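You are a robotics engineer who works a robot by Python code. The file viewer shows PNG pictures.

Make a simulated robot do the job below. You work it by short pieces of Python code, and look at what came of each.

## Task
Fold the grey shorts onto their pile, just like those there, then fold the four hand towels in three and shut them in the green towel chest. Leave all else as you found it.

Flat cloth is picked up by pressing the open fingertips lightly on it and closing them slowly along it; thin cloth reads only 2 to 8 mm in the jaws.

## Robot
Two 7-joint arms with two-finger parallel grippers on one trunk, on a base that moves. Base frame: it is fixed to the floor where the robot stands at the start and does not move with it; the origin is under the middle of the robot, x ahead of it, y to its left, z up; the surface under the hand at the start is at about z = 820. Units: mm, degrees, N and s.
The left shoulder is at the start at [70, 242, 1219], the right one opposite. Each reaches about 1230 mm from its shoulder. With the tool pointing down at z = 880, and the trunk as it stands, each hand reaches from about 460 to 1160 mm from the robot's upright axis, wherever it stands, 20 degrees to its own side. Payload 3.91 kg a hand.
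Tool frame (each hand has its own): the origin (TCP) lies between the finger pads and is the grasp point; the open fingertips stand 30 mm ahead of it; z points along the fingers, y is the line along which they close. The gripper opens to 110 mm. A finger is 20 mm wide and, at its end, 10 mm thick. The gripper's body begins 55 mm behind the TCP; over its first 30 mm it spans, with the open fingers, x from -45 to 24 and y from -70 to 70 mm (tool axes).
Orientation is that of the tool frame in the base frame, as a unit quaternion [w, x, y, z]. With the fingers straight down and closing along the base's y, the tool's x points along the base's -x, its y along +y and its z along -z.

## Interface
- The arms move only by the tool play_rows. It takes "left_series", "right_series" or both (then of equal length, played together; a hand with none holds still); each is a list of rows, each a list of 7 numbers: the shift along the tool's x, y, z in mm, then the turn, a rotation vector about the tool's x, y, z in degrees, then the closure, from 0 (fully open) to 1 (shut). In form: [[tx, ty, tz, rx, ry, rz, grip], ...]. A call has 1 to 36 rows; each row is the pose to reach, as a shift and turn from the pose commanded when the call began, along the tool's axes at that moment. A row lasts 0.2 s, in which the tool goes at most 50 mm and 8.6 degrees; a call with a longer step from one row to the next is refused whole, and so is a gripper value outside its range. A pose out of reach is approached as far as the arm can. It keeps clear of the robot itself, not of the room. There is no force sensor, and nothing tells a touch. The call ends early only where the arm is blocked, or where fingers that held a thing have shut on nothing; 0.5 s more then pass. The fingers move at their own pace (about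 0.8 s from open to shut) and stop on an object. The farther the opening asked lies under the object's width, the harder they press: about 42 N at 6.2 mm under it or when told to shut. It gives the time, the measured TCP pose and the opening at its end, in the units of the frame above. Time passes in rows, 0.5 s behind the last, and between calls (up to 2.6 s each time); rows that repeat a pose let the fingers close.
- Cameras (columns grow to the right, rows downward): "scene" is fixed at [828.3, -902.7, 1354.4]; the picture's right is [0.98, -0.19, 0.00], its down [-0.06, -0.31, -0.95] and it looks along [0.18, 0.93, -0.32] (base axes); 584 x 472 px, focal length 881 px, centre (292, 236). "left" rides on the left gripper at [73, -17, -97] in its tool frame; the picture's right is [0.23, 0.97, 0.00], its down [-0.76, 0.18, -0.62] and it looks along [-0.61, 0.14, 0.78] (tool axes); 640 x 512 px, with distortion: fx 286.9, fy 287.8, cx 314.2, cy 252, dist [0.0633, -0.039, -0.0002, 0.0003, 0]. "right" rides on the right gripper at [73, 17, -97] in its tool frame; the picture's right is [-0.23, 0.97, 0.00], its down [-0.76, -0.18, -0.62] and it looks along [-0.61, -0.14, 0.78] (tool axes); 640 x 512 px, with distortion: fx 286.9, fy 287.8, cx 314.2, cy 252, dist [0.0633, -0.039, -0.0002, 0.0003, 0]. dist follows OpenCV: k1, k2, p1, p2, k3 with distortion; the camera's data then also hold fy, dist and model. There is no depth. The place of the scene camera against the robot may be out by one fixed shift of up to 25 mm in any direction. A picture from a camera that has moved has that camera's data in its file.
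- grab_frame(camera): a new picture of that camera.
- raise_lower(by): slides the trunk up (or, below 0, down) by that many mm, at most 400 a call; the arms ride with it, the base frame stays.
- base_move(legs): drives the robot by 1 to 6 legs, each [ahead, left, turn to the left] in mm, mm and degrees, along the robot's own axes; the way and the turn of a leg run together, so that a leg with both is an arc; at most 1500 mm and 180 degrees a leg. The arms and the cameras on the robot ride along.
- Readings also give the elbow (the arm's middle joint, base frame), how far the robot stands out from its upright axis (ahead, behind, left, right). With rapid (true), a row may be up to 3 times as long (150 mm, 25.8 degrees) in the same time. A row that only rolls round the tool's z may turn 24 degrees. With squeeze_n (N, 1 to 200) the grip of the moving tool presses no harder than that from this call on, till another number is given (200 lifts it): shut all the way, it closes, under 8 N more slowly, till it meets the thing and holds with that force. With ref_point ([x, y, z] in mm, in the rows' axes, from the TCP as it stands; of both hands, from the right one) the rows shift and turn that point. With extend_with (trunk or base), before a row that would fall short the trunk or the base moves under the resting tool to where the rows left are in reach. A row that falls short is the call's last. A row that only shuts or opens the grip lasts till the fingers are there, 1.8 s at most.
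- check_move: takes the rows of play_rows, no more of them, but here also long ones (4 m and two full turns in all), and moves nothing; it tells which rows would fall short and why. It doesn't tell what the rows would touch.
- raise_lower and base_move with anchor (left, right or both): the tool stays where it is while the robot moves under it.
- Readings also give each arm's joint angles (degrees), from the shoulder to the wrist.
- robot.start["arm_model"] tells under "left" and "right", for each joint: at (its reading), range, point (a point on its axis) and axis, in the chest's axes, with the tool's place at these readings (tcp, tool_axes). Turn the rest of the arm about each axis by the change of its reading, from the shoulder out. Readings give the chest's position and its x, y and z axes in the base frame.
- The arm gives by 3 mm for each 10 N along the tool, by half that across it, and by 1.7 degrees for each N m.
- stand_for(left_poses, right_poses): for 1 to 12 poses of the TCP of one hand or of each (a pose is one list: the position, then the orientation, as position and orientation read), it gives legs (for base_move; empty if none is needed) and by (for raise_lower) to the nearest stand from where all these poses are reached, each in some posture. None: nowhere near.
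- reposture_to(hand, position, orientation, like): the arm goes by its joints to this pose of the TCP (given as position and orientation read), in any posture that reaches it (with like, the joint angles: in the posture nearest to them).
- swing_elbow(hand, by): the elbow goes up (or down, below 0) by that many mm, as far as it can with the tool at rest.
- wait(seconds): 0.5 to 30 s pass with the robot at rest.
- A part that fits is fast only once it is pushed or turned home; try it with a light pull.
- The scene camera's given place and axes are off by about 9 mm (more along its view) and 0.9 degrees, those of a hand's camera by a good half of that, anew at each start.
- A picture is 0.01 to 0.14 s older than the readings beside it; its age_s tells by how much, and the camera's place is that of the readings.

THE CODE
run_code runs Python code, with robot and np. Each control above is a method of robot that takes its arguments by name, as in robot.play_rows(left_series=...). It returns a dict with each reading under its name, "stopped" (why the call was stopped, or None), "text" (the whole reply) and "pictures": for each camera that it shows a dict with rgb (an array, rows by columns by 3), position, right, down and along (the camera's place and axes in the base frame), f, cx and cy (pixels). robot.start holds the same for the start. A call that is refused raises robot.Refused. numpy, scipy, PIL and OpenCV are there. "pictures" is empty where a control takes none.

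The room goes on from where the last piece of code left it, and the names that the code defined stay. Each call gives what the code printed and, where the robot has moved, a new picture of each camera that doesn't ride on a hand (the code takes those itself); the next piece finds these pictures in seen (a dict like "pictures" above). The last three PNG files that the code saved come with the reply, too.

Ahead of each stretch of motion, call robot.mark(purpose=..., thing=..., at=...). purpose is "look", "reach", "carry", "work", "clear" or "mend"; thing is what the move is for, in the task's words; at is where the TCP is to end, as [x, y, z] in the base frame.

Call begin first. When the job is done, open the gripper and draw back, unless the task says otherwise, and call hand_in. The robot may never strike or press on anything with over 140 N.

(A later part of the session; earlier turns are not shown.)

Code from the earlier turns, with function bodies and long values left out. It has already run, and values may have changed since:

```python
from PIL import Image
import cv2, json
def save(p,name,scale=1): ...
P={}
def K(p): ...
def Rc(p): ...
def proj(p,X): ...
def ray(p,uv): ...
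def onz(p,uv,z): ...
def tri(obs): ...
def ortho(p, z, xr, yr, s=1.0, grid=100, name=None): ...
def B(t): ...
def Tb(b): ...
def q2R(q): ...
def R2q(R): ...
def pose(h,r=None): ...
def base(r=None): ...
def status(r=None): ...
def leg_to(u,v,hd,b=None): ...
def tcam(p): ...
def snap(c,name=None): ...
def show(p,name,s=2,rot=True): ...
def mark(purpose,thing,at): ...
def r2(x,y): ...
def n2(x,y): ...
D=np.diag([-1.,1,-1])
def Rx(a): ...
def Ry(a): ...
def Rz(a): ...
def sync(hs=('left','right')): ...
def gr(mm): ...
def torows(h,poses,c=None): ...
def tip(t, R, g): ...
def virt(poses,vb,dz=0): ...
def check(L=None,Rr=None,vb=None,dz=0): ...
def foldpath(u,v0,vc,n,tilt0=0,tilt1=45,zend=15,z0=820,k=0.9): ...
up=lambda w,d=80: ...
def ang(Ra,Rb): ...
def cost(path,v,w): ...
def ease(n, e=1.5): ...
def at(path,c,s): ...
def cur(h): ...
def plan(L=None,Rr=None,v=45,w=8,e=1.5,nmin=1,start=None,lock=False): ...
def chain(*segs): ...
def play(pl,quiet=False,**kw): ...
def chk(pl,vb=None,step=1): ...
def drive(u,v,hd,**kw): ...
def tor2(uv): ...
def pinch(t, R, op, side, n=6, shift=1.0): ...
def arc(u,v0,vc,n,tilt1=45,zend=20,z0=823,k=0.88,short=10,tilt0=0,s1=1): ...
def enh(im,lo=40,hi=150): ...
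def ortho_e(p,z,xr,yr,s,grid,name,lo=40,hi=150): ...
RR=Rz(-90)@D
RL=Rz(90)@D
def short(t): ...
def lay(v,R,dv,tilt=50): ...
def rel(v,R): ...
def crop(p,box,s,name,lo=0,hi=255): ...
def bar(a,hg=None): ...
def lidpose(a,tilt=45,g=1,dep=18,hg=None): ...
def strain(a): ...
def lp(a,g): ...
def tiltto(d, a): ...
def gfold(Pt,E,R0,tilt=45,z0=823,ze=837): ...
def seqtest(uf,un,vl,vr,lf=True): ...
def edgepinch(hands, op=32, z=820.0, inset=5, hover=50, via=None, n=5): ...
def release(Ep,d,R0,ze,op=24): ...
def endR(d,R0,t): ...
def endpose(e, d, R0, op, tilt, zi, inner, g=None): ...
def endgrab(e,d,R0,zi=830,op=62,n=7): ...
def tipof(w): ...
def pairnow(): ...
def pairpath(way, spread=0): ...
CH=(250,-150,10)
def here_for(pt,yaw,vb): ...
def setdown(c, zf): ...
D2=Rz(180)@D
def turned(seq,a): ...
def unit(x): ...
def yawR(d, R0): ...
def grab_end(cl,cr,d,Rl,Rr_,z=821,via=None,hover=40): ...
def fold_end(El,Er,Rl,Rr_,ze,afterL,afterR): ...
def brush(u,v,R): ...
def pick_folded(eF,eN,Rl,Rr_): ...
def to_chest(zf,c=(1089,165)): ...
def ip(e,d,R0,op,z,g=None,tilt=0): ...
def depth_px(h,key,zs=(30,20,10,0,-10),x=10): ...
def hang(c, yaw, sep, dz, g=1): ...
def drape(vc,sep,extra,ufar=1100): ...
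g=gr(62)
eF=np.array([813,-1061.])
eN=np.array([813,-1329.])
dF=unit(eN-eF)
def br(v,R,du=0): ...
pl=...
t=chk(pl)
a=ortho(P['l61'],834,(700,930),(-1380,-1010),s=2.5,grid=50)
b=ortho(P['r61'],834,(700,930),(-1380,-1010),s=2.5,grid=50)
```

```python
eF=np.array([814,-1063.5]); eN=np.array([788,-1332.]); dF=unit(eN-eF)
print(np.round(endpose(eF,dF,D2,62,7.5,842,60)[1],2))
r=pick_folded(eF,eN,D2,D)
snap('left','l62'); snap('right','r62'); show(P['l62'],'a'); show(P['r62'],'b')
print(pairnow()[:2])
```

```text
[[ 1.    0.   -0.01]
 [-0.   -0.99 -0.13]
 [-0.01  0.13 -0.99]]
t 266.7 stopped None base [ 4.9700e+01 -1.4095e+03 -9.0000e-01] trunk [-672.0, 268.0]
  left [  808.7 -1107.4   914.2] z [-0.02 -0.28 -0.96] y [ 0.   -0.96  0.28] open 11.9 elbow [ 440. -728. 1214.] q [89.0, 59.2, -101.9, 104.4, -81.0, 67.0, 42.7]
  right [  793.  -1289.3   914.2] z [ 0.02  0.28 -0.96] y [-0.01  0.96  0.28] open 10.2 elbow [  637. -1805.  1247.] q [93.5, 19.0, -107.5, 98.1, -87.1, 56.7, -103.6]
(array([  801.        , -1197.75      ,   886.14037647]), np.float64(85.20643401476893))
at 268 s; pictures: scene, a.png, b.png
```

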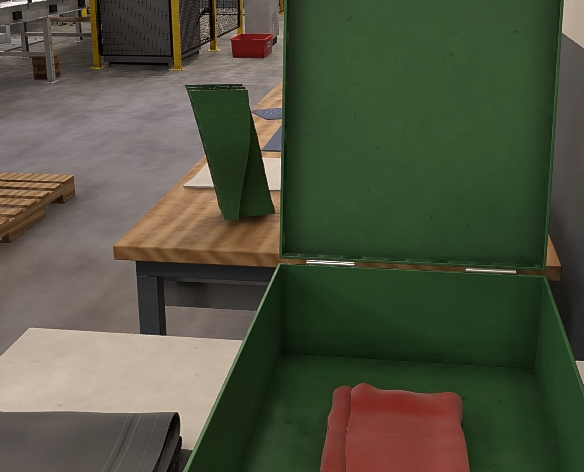

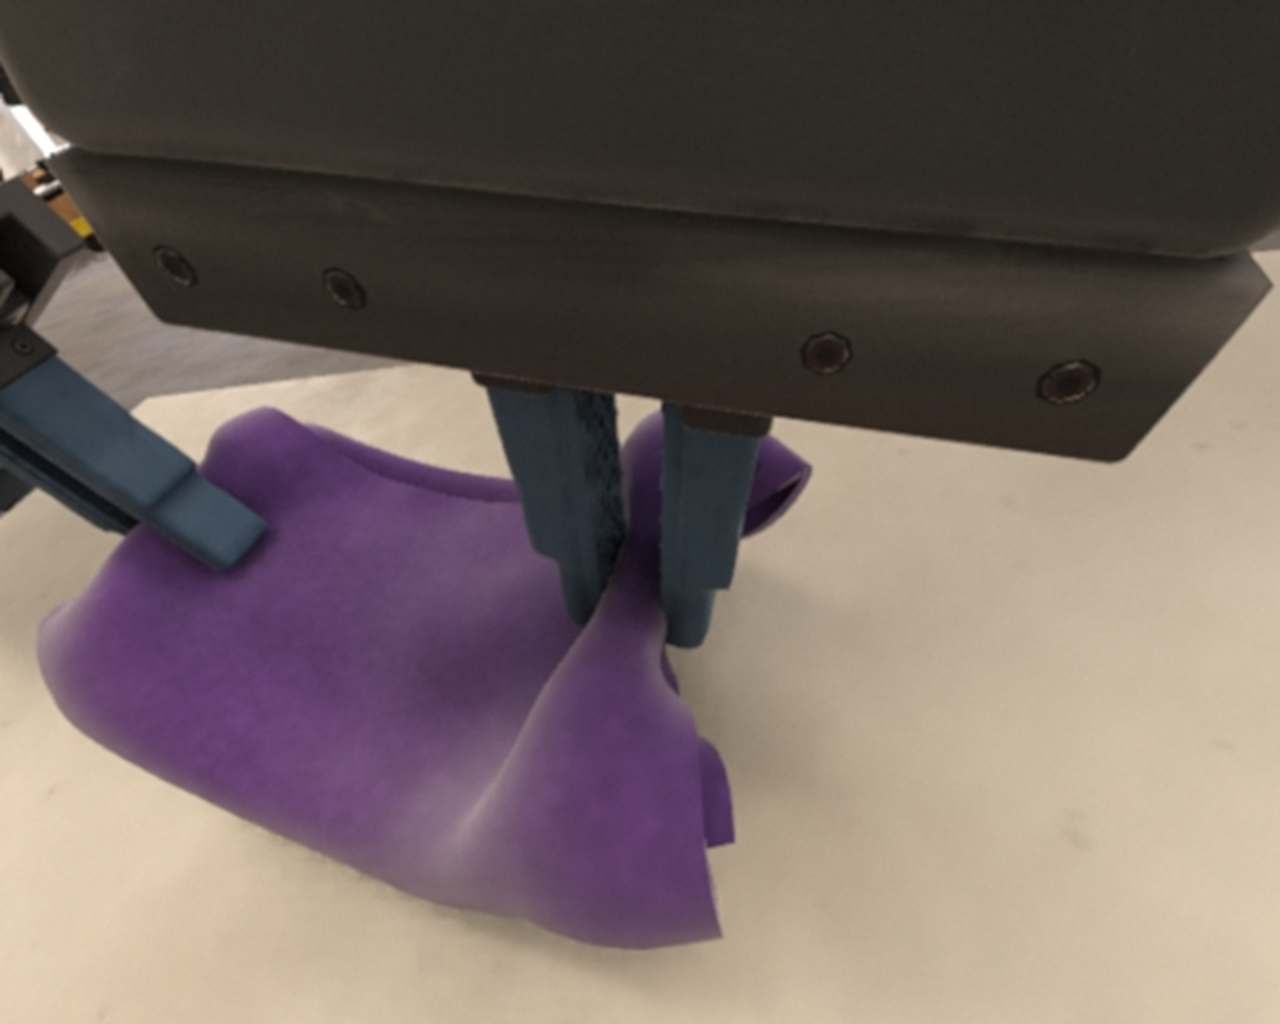

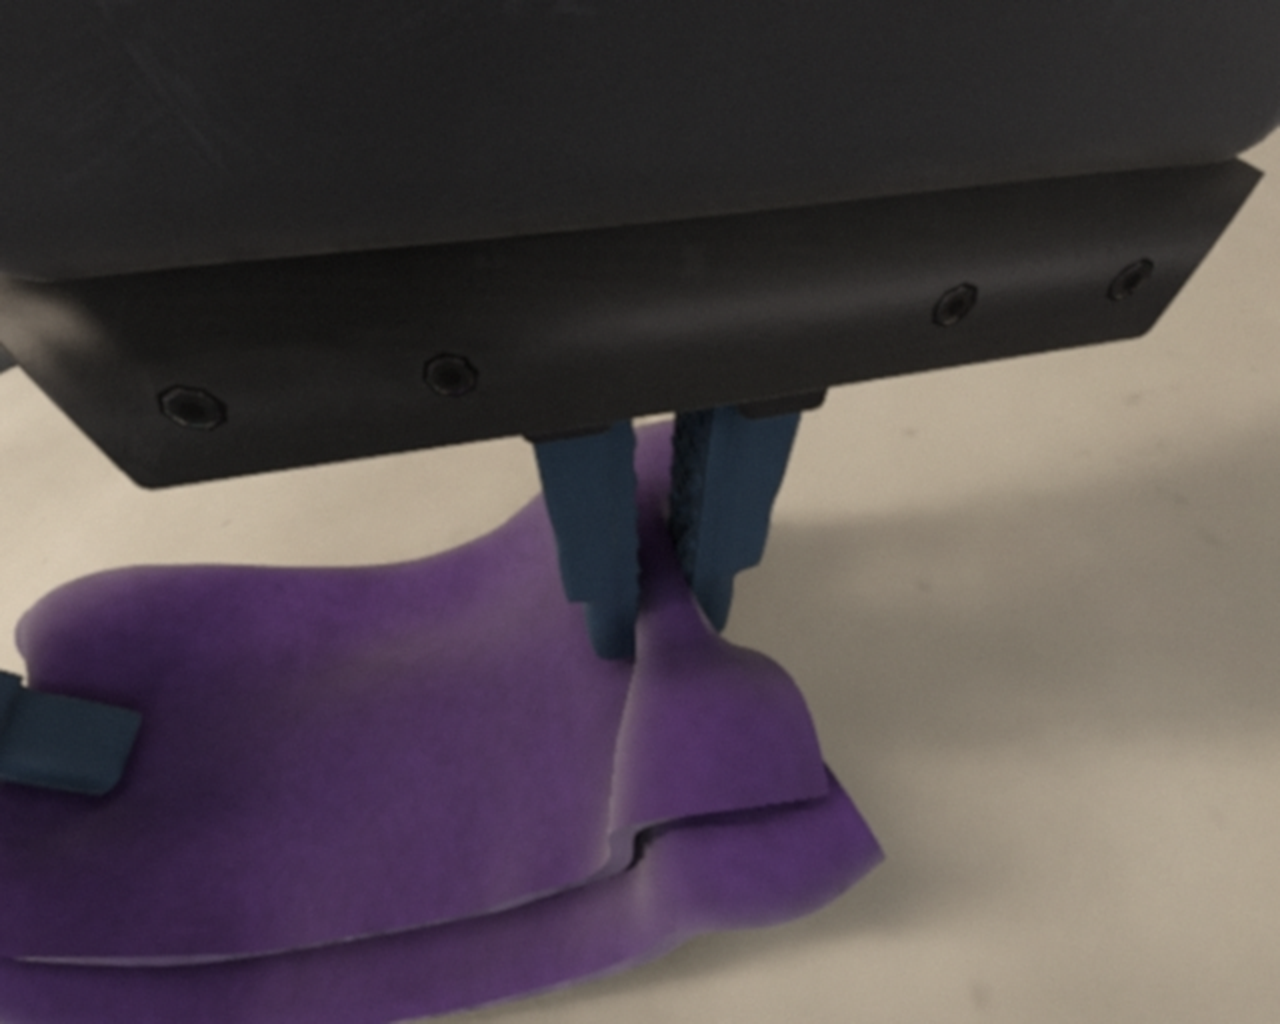

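```python
def carry_chest(zf,c=(1089,165)):
    q,y=here_for([c[0],c[1],1040],90,CH)
    L,Rr=pairpath([(q,y)]); pl=plan(L=L,Rr=Rr,v=35,w=7,lock=True)
    t=chk(pl); assert t.startswith('every'),t
    mark('carry','hand towels',[c[0],c[1]+90,zf+78]); play(pl); r=drive(*CH)
    assert r['left_opening']>5 and r['right_opening']>5 and not r['stopped']
carry_chest(852)
snap('left','l63'); snap('right','r63'); show(P['l63'],'a'); show(P['r63'],'b')
print(pairnow()[:2], tipof(cur('left')), tipof(cur('right')))
```

```text
t 269.9 stopped None base [ 4.9700e+01 -1.4095e+03 -9.0000e-01] trunk [-672.0, 268.0]
  left [  950.7 -1169.3  1068. ] z [-0.05 -0.28 -0.96] y [-0.09 -0.96  0.28] open 11.8 elbow [ 541. -824. 1272.] q [96.9, 44.2, -97.0, 83.9, -70.8, 80.1, 33.1]
  right [  915.9 -1348.6  1068.2] z [ 0.06  0.27 -0.96] y [0.1  0.96 0.28] open 10.0 elbow [  624. -1823.  1315.] q [100.6, 21.2, -101.7, 85.6, -75.1, 67.0, -113.3]
t 277.8 stopped None base [ 254.9 -154.4    9.7] trunk [-672.0, 268.0]
  left [1095.5  249.9 1068.8] z [-0.   -0.28 -0.96] y [ 0.08 -0.96  0.28] open 11.8 elbow [ 629.  512. 1273.] q [96.9, 44.2, -96.9, 83.9, -70.8, 80.2, 32.7]
  right [1096.    67.7 1068.2] z [ 0.01  0.29 -0.96] y [-0.09  0.95  0.28] open 9.9 elbow [ 899. -455. 1314.] q [100.5, 21.4, -101.6, 85.8, -75.3, 66.7, -113.4]
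(array([1095.79362045,  158.88234025, 1039.7458094 ]), np.float64(90.23943877129732)) [1095.44868981  241.42099966 1040.03364273] [1096.1385511    76.34368084 1039.45797608]
at 278 s; pictures: scene, a.png, b.png
```

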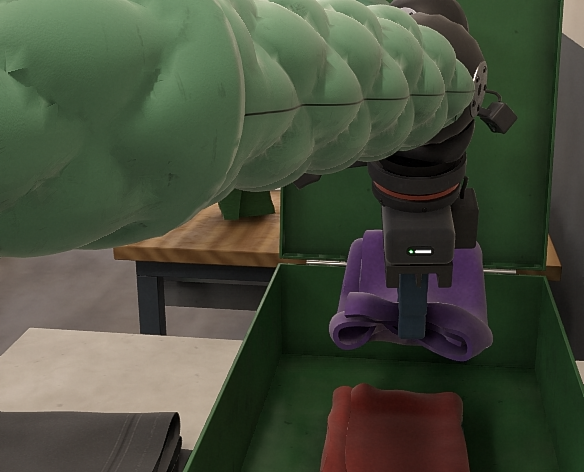

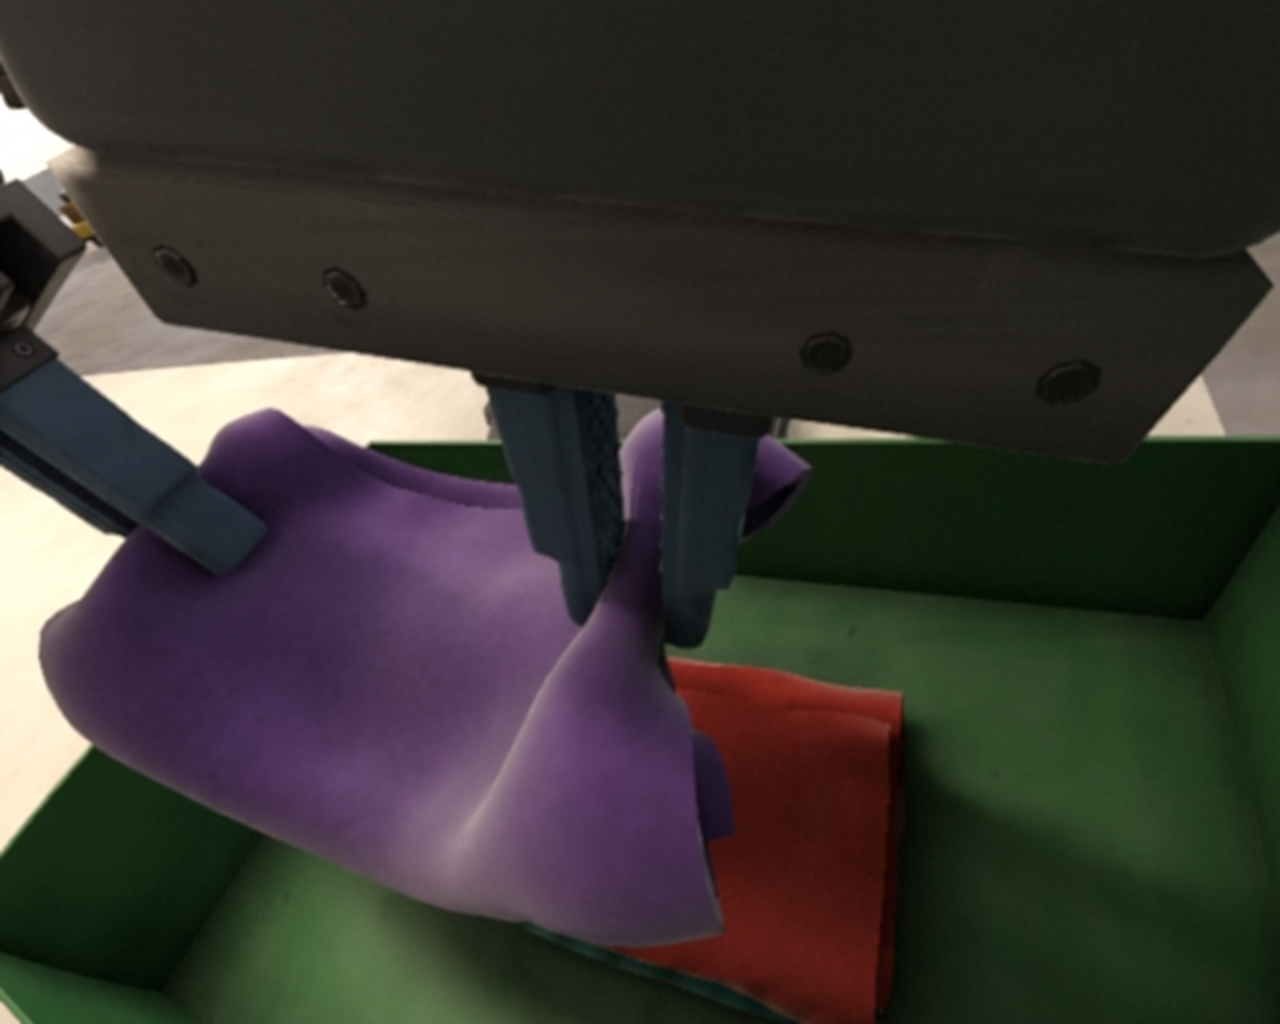

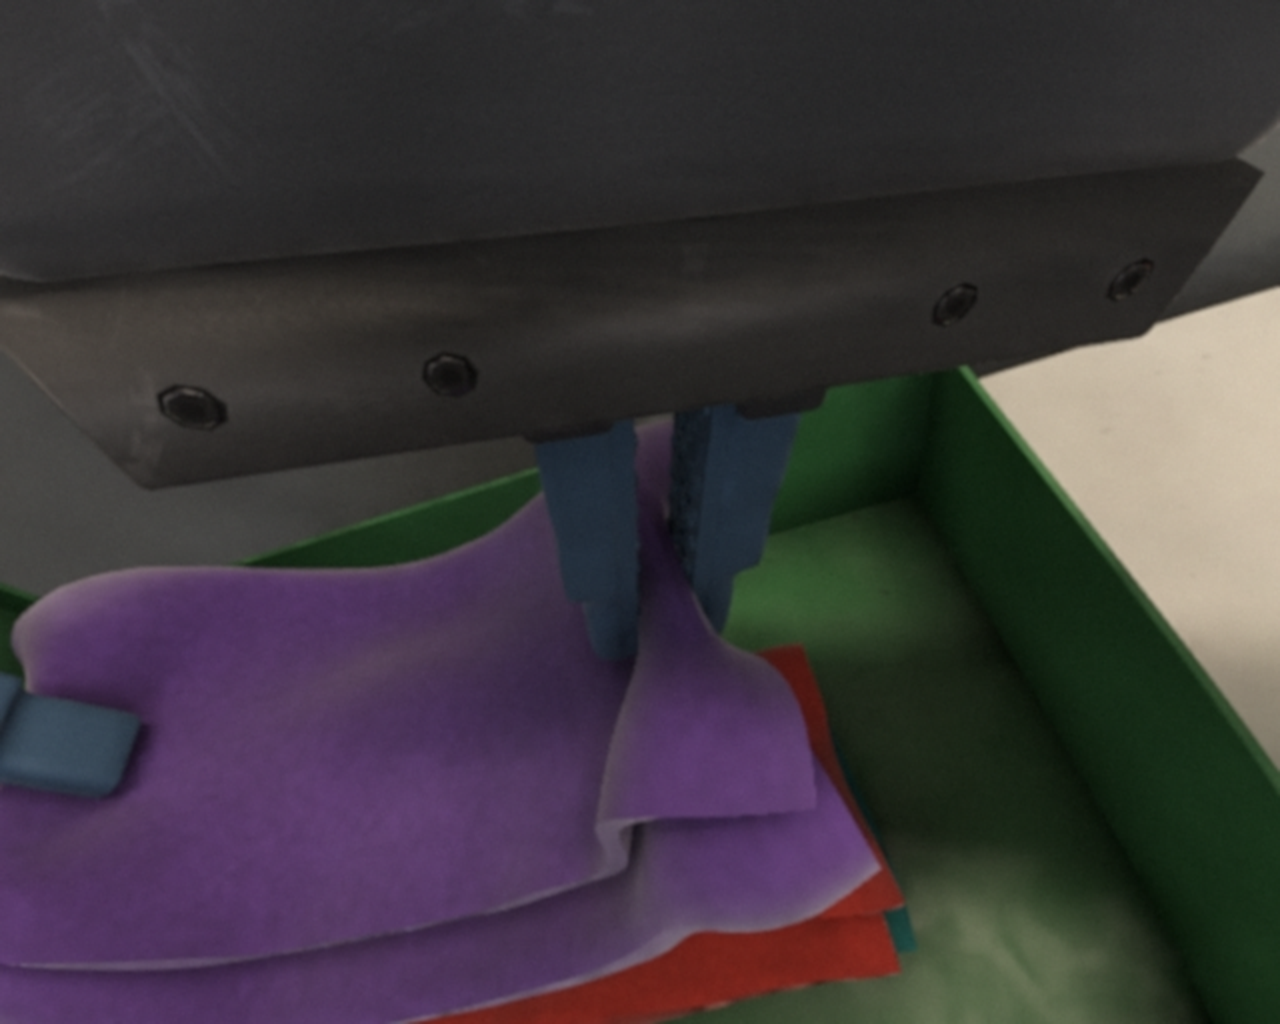

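```python
print(onz(P['l63'],[r2(902,692),r2(888,1015)],848), onz(P['r63'],[r2(805,648),r2(900,970)],848))
def setdown2(c,zf,h=46,half=75):
    cc,yaw,l,r=pairnow(); segs=[{},{},{}]; op={}; up={}
    for k,w,d,Rb in (('L',l,np.array([0,-1.]),D2),('Rr',r,np.array([0,1.]),D)):
        M=Rz(90-yaw)@w[1]; a=np.degrees(np.arctan2(M[1,0],M[0,0])-np.arctan2(Rb[1,0],Rb[0,0])); a=(a+180)%360-180
        R0=Rz(a)@Rb; e=np.array(c,float)-d*half
        segs[0][k]=[ip(e-d*2,d,R0,10,zf+h+25,1,9)]; segs[1][k]=[ip(e,d,R0,10,zf+h,1,4)]
        op[k]=[ip(e,d,R0,o,zf+h,gr(76),4) for o in (36,58,70,76)]
        up[k]=[ip(e,d,R0,76,1010,gr(76),0)]
    pl=chain(dict(v=35,**segs[0]),dict(v=14,**segs[1]))
    pl['left']+=op['L']; pl['right']+=op['Rr']
    p2=plan(L=up['L'],Rr=up['Rr'],v=35,start={'left':op['L'][-1],'right':op['Rr'][-1]})
    for h_ in pl: pl[h_]+=p2[h_]
    return pl
pl=setdown2((1089,165),852); print(chk(pl)); 
for w,x in zip(pl['left'],pl['right']): print(np.round(tipof(w)),np.round(tipof(x)),round(w[2],2))
```

```text
[[1013.   301.5  848. ]
 [1146.5  301.7  848. ]] [[1156.9   32.9  848. ]
 [1016.    38.9  848. ]]
every row is in reach
[1095.  242. 1029.] [1096.   77. 1029.] 1.0
[1093.  243.  997.] [1094.   79.  997.] 1.0
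[1091.  245.  965.] [1092.   81.  965.] 1.0
[1089.  246.  933.] [1090.   82.  933.] 1.0
[1089.  247.  922.] [1089.   83.  922.] 1
[1089.  247.  919.] [1089.   83.  919.] 1.0
[1089.  246.  910.] [1089.   84.  910.] 1.0
[1089.  245.  901.] [1089.   85.  901.] 1.0
[1089.  245.  898.] [1089.   85.  898.] 1
[1088.  258.  897.] [1090.   72.  897.] 0.31
[1087.  269.  896.] [1091.   61.  896.] 0.31
[1086.  275.  896.] [1092.   55.  896.] 0.31
[1086.  278.  895.] [1092.   52.  895.] 0.31
[1086.  278.  906.] [1092.   52.  906.] 0.31
[1086.  278.  937.] [1092.   52.  937.] 0.31
[1086.  278.  968.] [1092.   52.  968.] 0.31
[1086.  278. 1000.] [1092.   52. 1000.] 0.31
[1086.  278. 1010.] [1092.   52. 1010.] 0.31
at 278 s; pictures: scene
```

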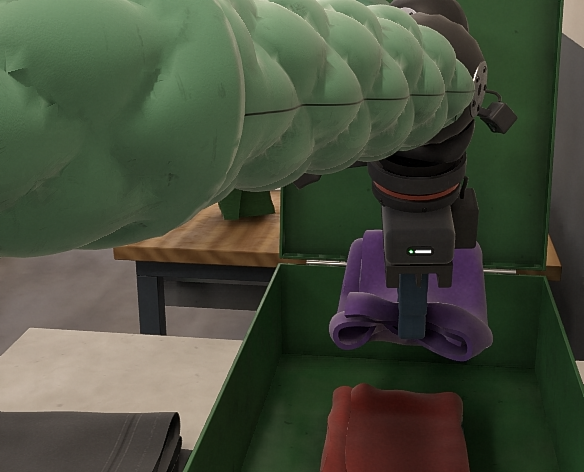

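```python
pl=setdown2((1088,167),852); t=chk(pl); assert t.startswith('every')
mark('carry','hand towels',[1088,247,928]); play(pl)
snap('left','l64'); snap('right','r64'); show(P['l64'],'a'); show(P['r64'],'b')
```

```text
t 282.4 stopped None base [ 254.8 -154.6    9.7] trunk [-672.0, 268.0]
  left [1084.6  280.6 1039.8] z [ 0.   -0.01 -1.  ] y [ 0.08 -1.    0.01] open 75.8 elbow [ 630.  509. 1290.] q [99.8, 43.7, -103.3, 86.9, -82.9, 83.3, 36.5]
  right [1089.7   54.6 1040.2] z [-0.  0. -1.] y [-0.08  1.    0.  ] open 76.5 elbow [ 900. -410. 1334.] q [102.8, 16.5, -107.4, 83.0, -76.2, 77.7, -111.1]
at 282 s; pictures: scene, a.png, b.png
```

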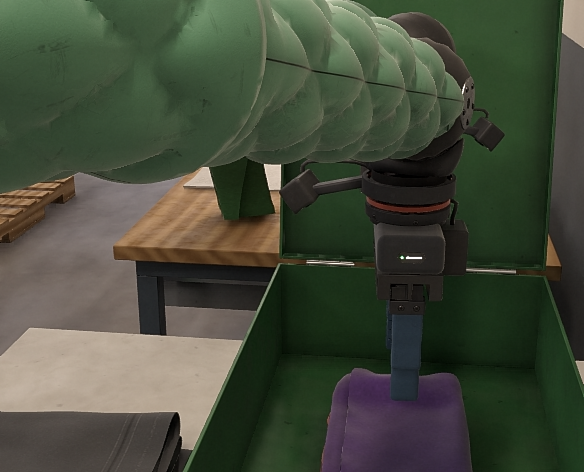

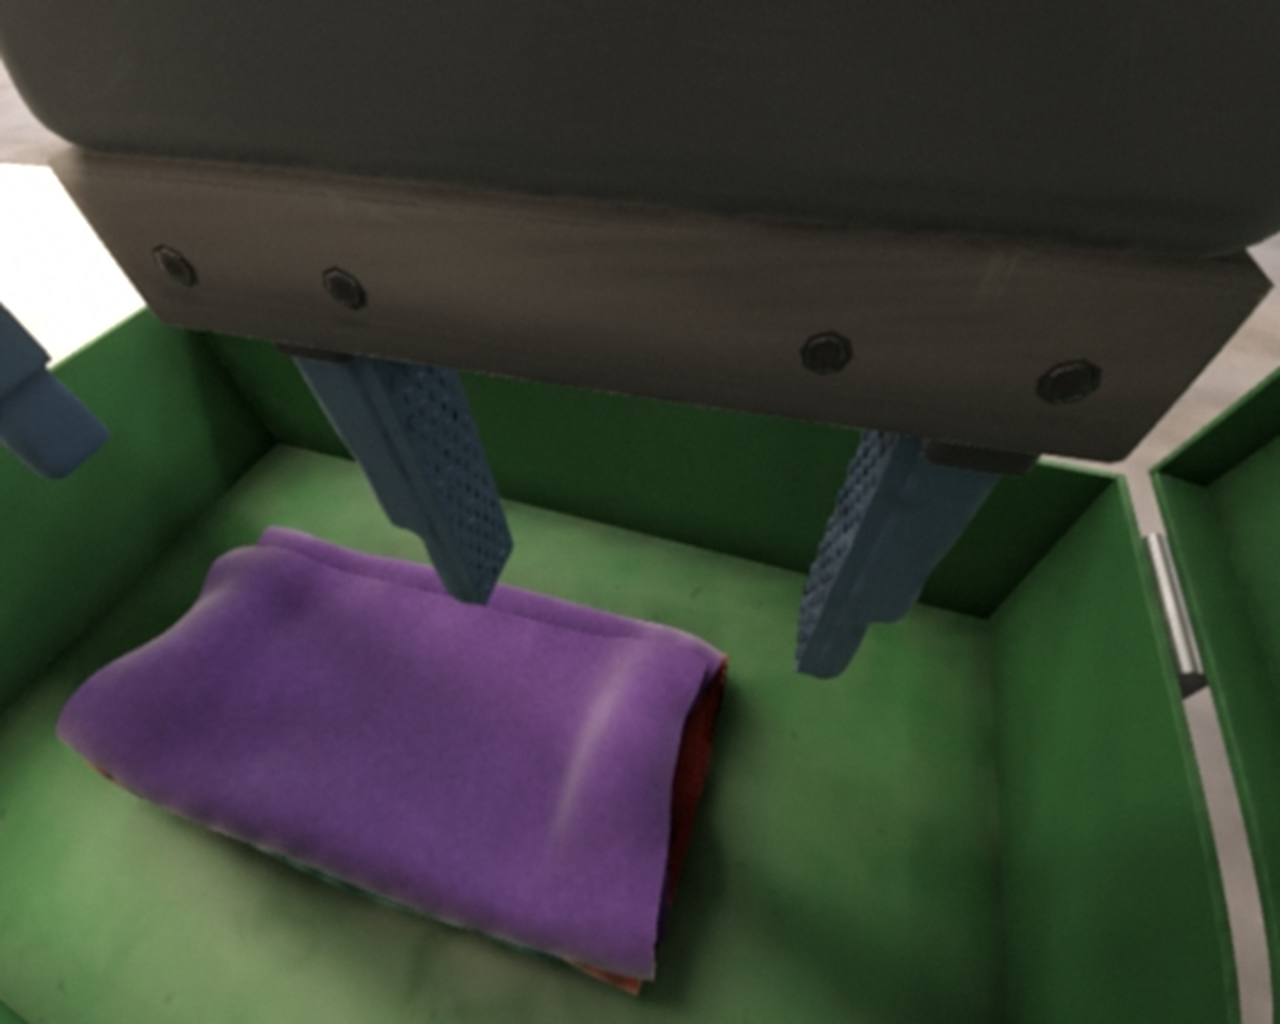

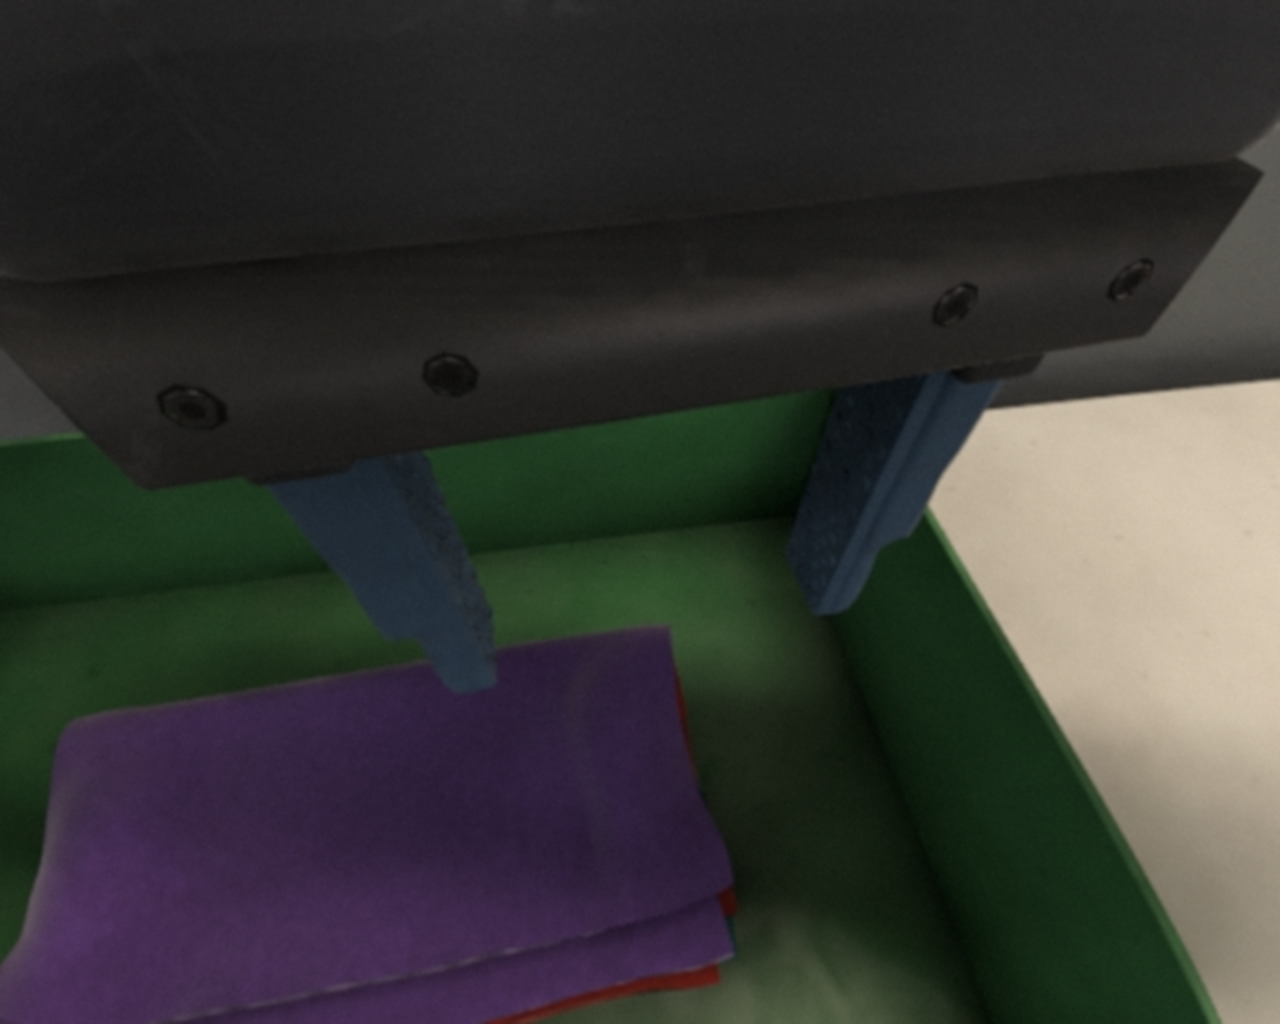

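```python
a=ortho(P['l64'],868,(980,1200),(-10,340),s=2.5,grid=50)
b=ortho(P['r64'],868,(980,1200),(-10,340),s=2.5,grid=50)
im=np.vstack([a,b]).astype(float); im=np.clip(255*(im/255)**0.7,0,255).astype(np.uint8)
Image.fromarray(im).save('c.png')
print(tri([(P['l64'],r2(268,528)),(P['r64'],r2(733,957))]))
print(tri([(P['l64'],r2(58,728)),(P['r64'],r2(668,628))]))
print(tri([(P['l64'],r2(655,975)),(P['r64'],r2(68,724))]))
show(P['r50'],'a'); show(P['r48'],'b')
```

```text
(array([1023.7,   32.5,  871.4]), [array([-3.1,  1.5]), array([-1.2,  5.4])])
(array([1149. ,   35.6,  885.9]), [array([-2.7,  0.9]), array([-0.6,  1.8])])
(array([1149.9,  305. ,  878.7]), [array([-3.8,  4.7]), array([-3.6,  3.8])])
at 282 s; pictures: c.png, a.png, b.png
```

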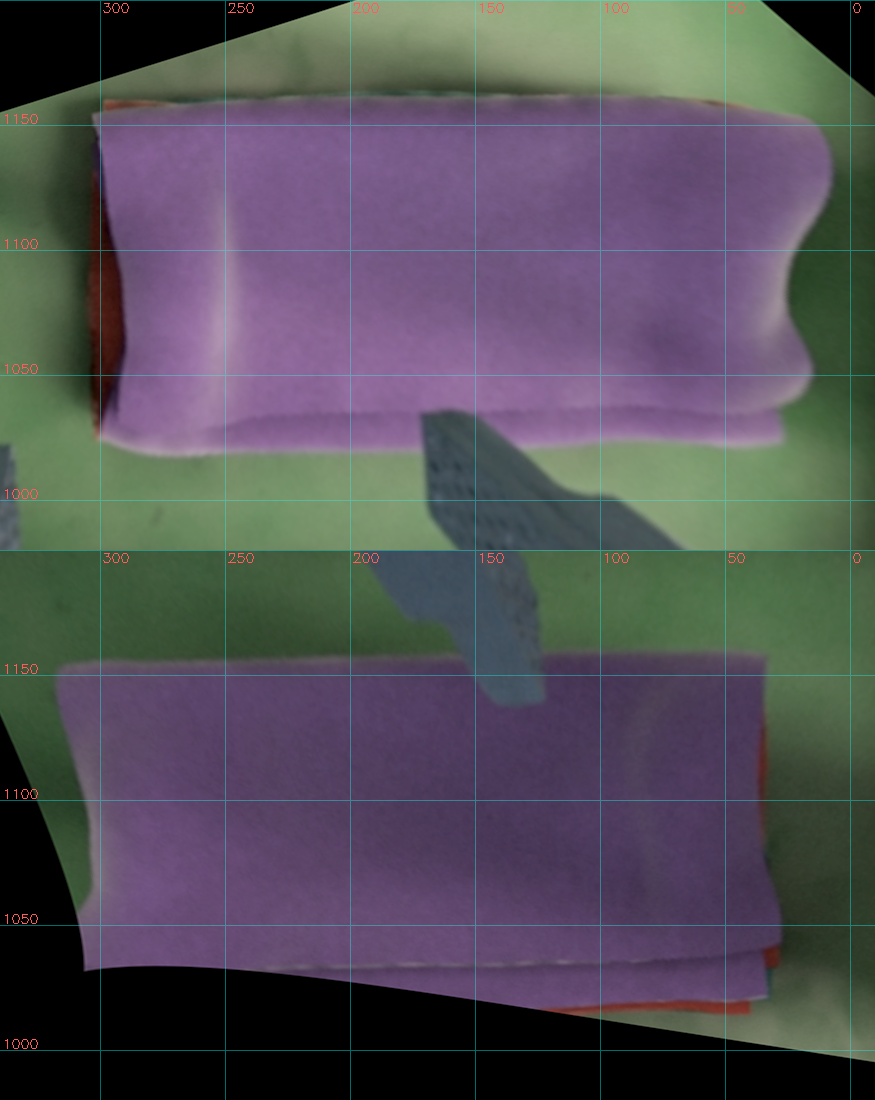

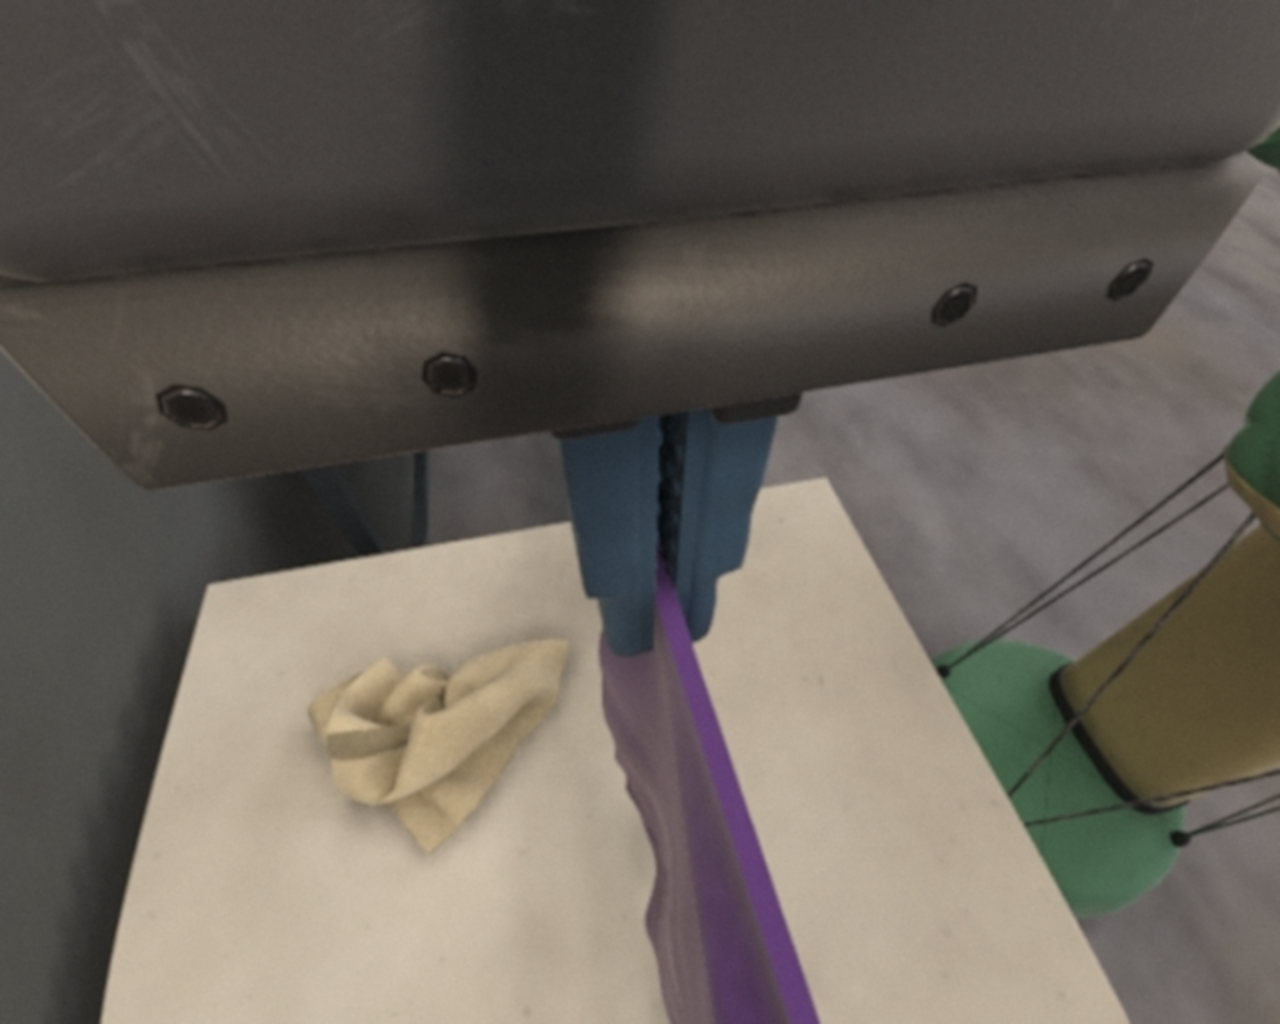

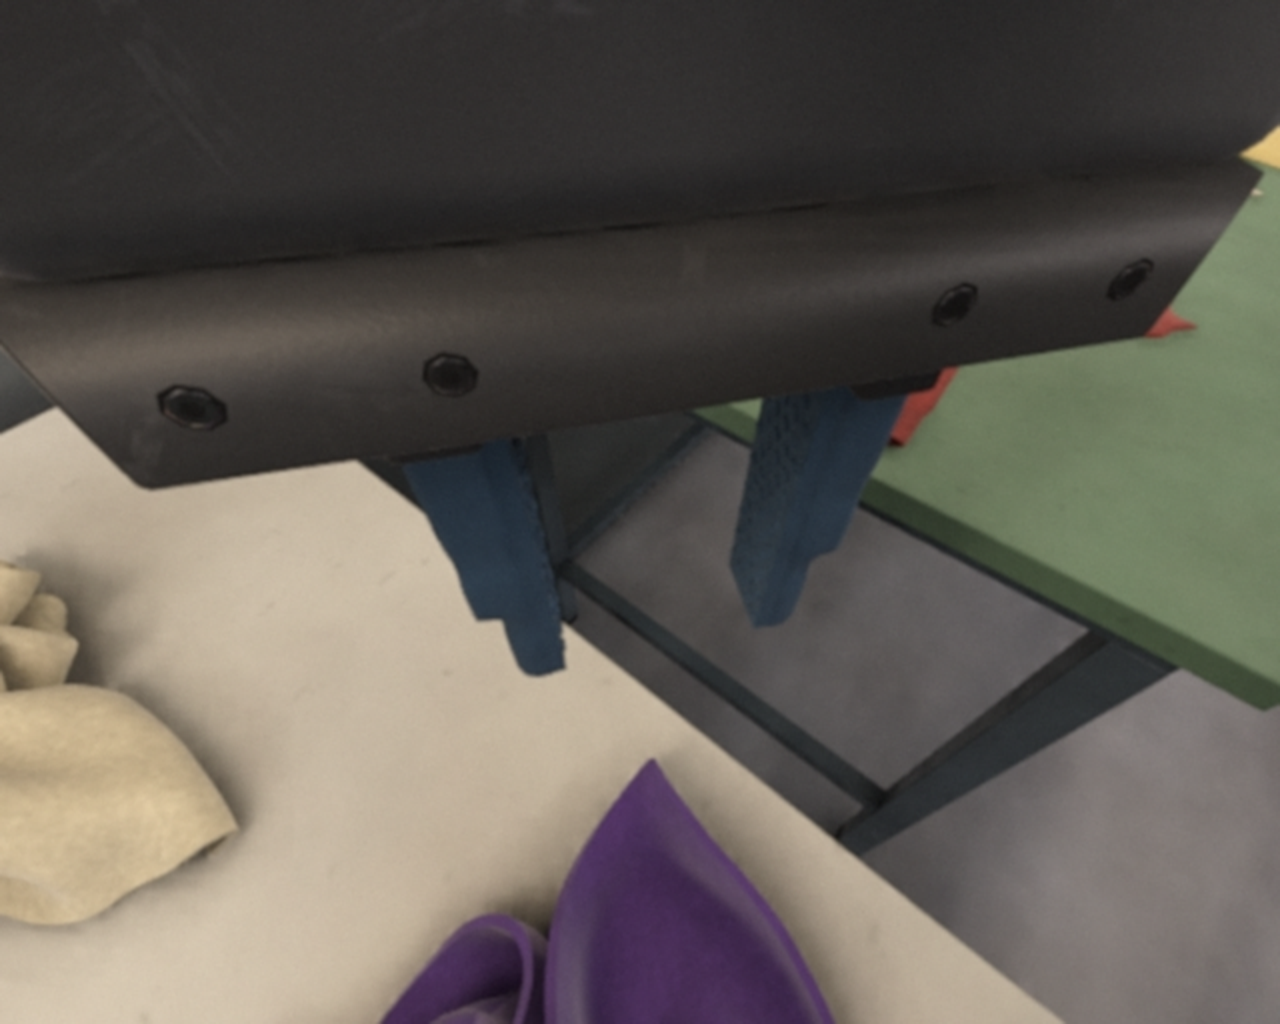

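```python
ims=[]
for k in ['r50','r47','r52','r37','l30','r48']:
    im=ortho(P[k],835,(900,1260),(-1680,-1320),s=1.6,grid=100)
    cv2.putText(im,k,(400,560),0,1,(255,0,0),2); ims.append(im); print(k,np.round(P[k]['position']))
Image.fromarray(np.vstack([np.hstack(ims[:3]),np.hstack(ims[3:])])).save('a.png')
im=ortho(P['r50'],835,(900,1260),(-1680,-1320),s=3,grid=50); 
f=im.astype(float); f=np.clip((f-90)*255/130,0,255).astype(np.uint8); Image.fromarray(f).save('b.png')
print(sorted(P.keys()))
```

```text
r50 [  916. -1242.  1411.]
r47 [  849. -1376.  1138.]
r52 [  993. -1224.  1100.]
r37 [ 1002. -1101.  1139.]
l30 [  767. -1304.  1088.]
r48 [  755. -1614.  1128.]
['l1', 'l10', 'l11', 'l12', 'l13', 'l14', 'l15', 'l16', 'l17', 'l18', 'l2', 'l21', 'l26', 'l27', 'l28', 'l29', 'l3', 'l30', 'l31', 'l32', 'l33', 'l34', 'l35', 'l36', 'l37', 'l38', 'l39', 'l4', 'l40', 'l41', 'l42', 'l43', 'l44', 'l45', 'l46', 'l47', 'l48', 'l49', 'l5', 'l50', 'l51', 'l52', 'l53', 'l6', 'l60', 'l61', 'l62', 'l63', 'l64', 'l7', 'l8', 'l9', 'lc', 'left0', 'r1', 'r10', 'r11', 'r12', 'r13', 'r14', 'r15', 'r16', 'r17', 'r18', 'r19', 'r2', 'r20', 'r21', 'r22', 'r23', 'r24', 'r25', 'r26', 'r27', 'r28', 'r29', 'r3', 'r30', 'r31', 'r32', 'r33', 'r34', 'r35', 'r36', 'r37', 'r38', 'r39', 'r4', 'r40', 'r41', 'r42', 'r43', 'r44', 'r45', 'r46', 'r47', 'r48', 'r49', 'r5', 'r50', 'r51', 'r52', 'r53', 'r6', 'r60', 'r61', 'r62', 'r63', 'r64', 'r7', 'r8', 'rc', 'right0', 's44', 'scene0']
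at 282 s; pictures: a.png, b.png
```

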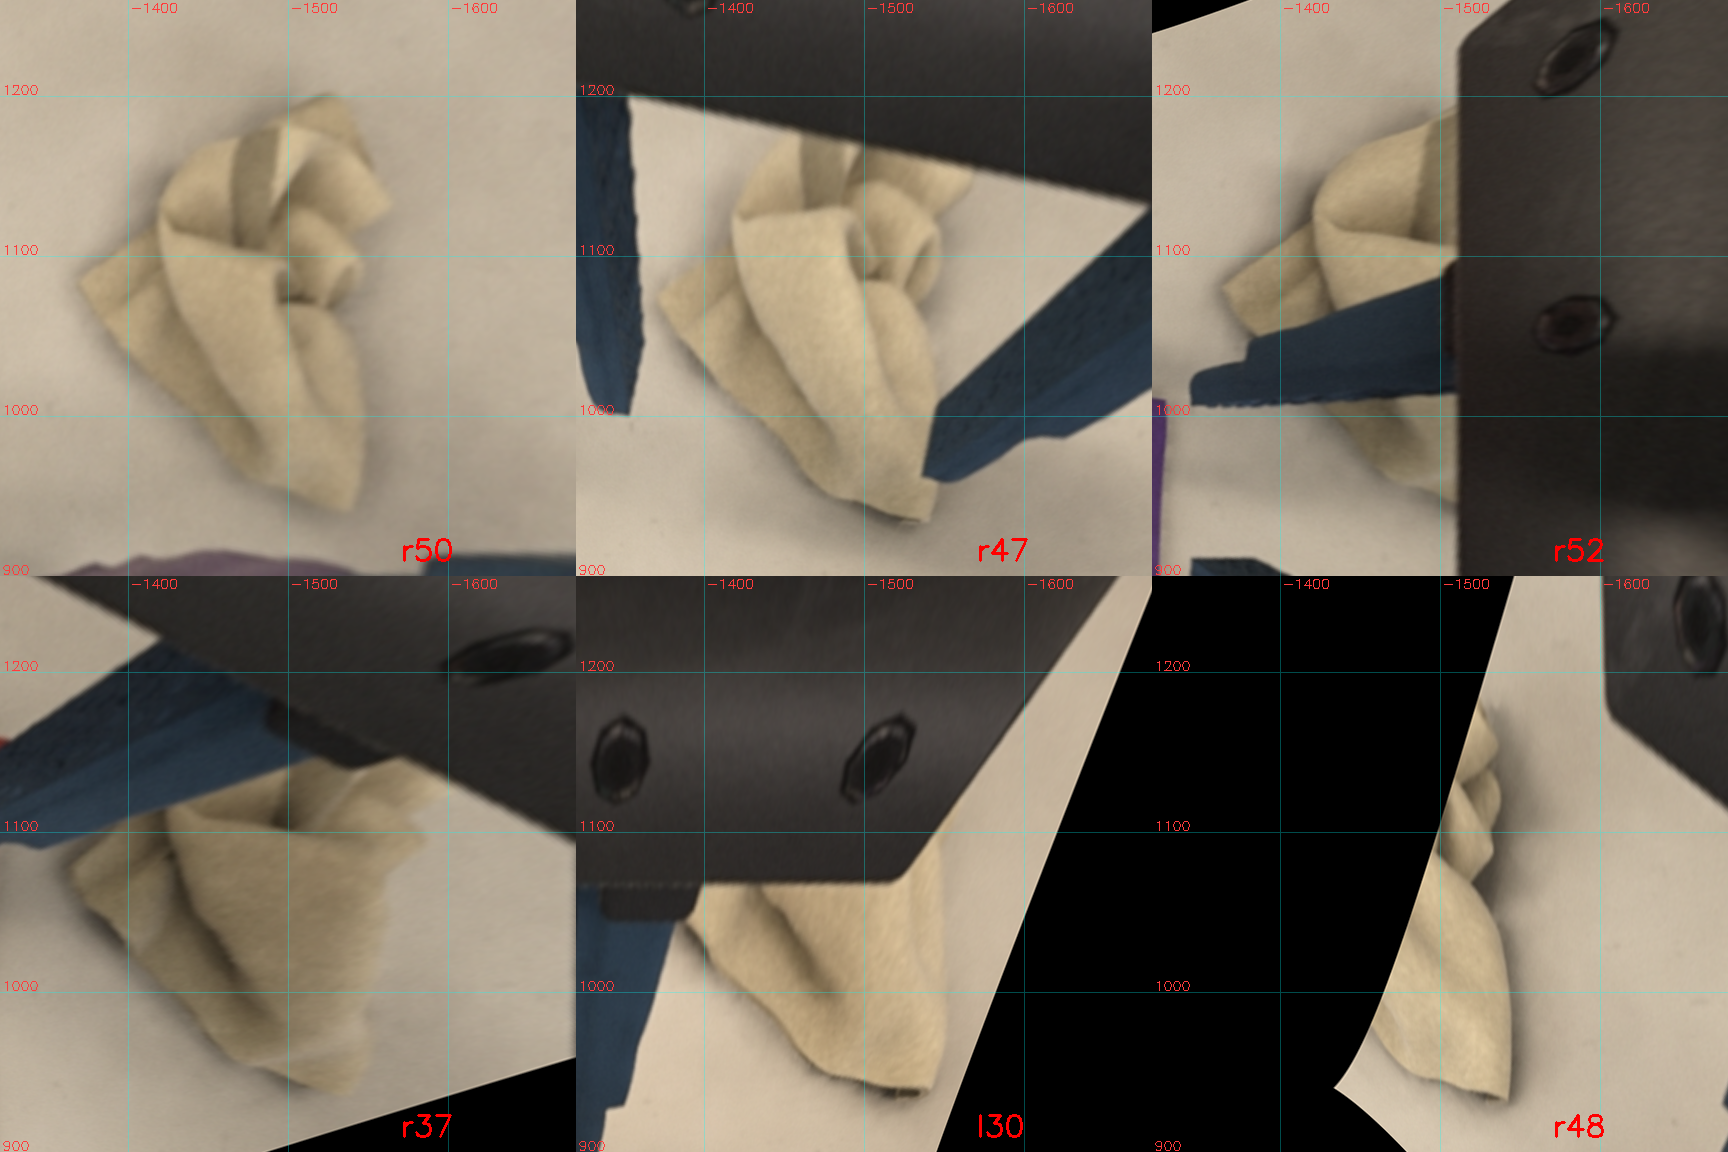

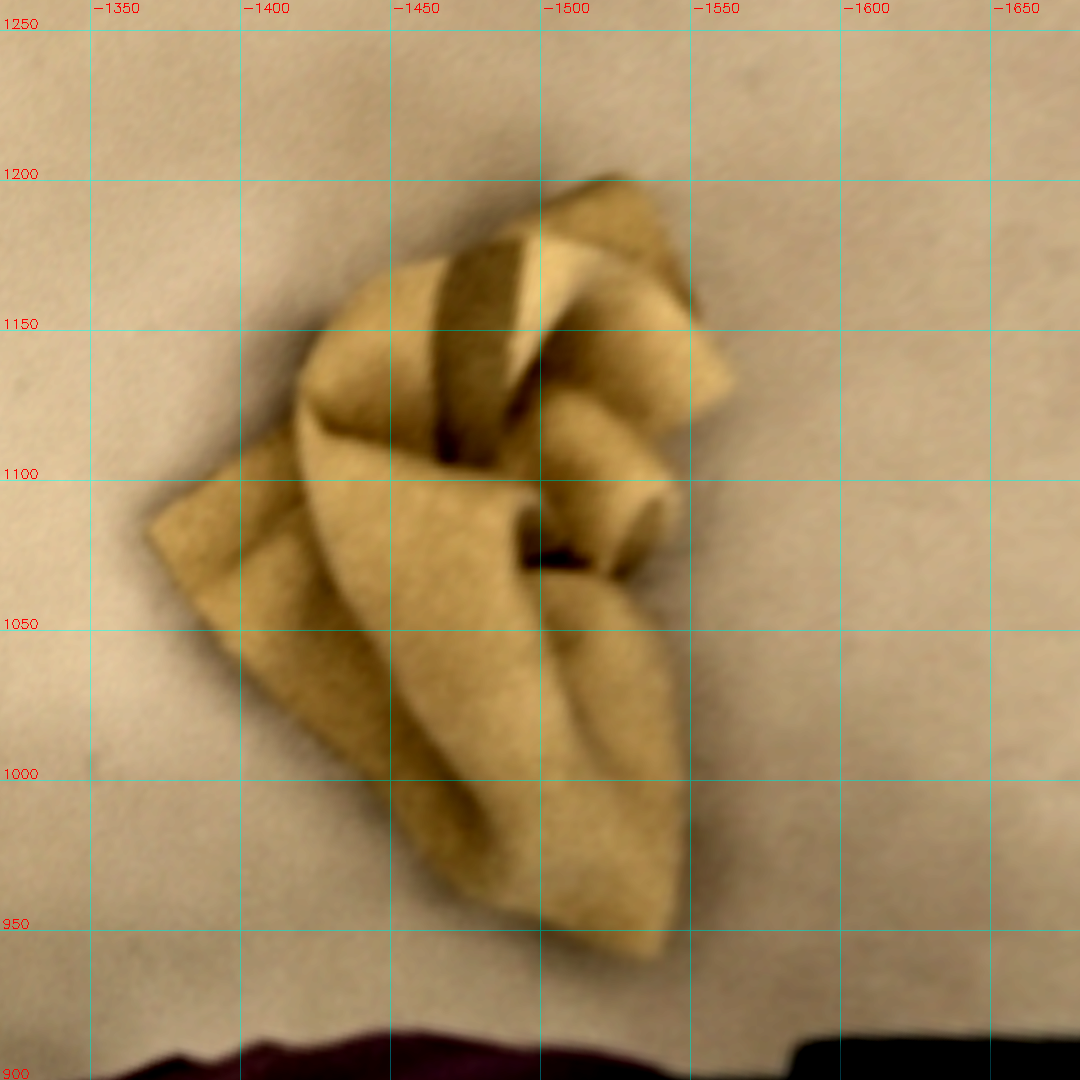

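```python
VB=(110,-1400,0)
g=gr(44)
HL=[tip([1085,-1345,985],Rz(42)@D,g)]; HR=[tip([945,-1575,985],Rz(-108)@D,g)]
print(check(HL,HR,VB))
print(check([tip([1085,-1400,821],Rz(42)@D,g)],[tip([965,-1525,821],Rz(-108)@D,g)],VB))
vc=-1400
for u,z in ((1105,1222),(1000,1270),(730,890)):
    print(u,z,check([tip([u,vc+112,z],RL,1)],[tip([u,vc-112,z],RR,1)],VB)[:150])
```

```text
every row is in reach
every row is in reach
1105 1222 every row is in reach
1000 1270 every row is in reach
730 890 every row is in reach
at 282 s; pictures: scene
```

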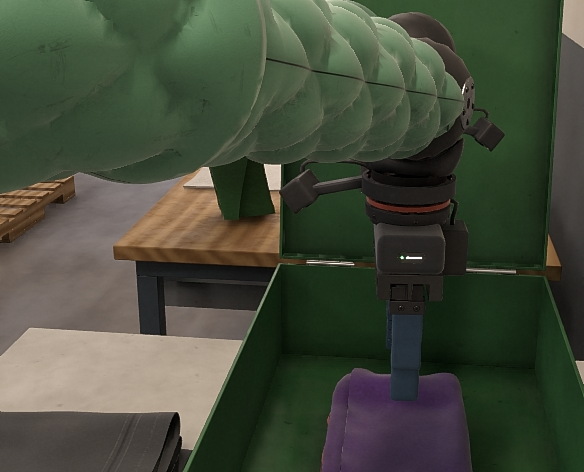

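```python
mark('reach','hand towels',HR[0][0]); drive(*VB)
snap('left','l65'); snap('right','r65')
pl=plan(L=HL,Rr=HR,v=45,w=16)
import itertools
print(len(pl['left']), min(np.linalg.norm((a[0]+a[1]@[73,-17,-97])-(b[0]+b[1]@[73,17,-97])) for a,b in zip(pl['left'],pl['right'])))
t=chk(pl); print(t[:300])
show(P['r65'],'a')
```

```text
t 288.8 stopped None base [ 1.139e+02 -1.385e+03 -6.000e-01] trunk [-672.0, 268.0]
  left [ 1002.9 -1109.7  1039. ] z [-0.   -0.01 -1.  ] y [-0.11 -0.99  0.01] open 75.8 elbow [ 598. -803. 1289.] q [99.8, 43.7, -103.3, 86.9, -82.9, 83.3, 36.4]
  right [  966.8 -1332.7  1039.3] z [-0. -0. -1.] y [ 0.11  0.99 -0.  ] open 76.5 elbow [  693. -1755.  1333.] q [102.8, 16.3, -107.4, 82.8, -76.2, 77.8, -111.2]
10 117.36076698925393
every row is in reach
at 289 s; pictures: scene, a.png
```

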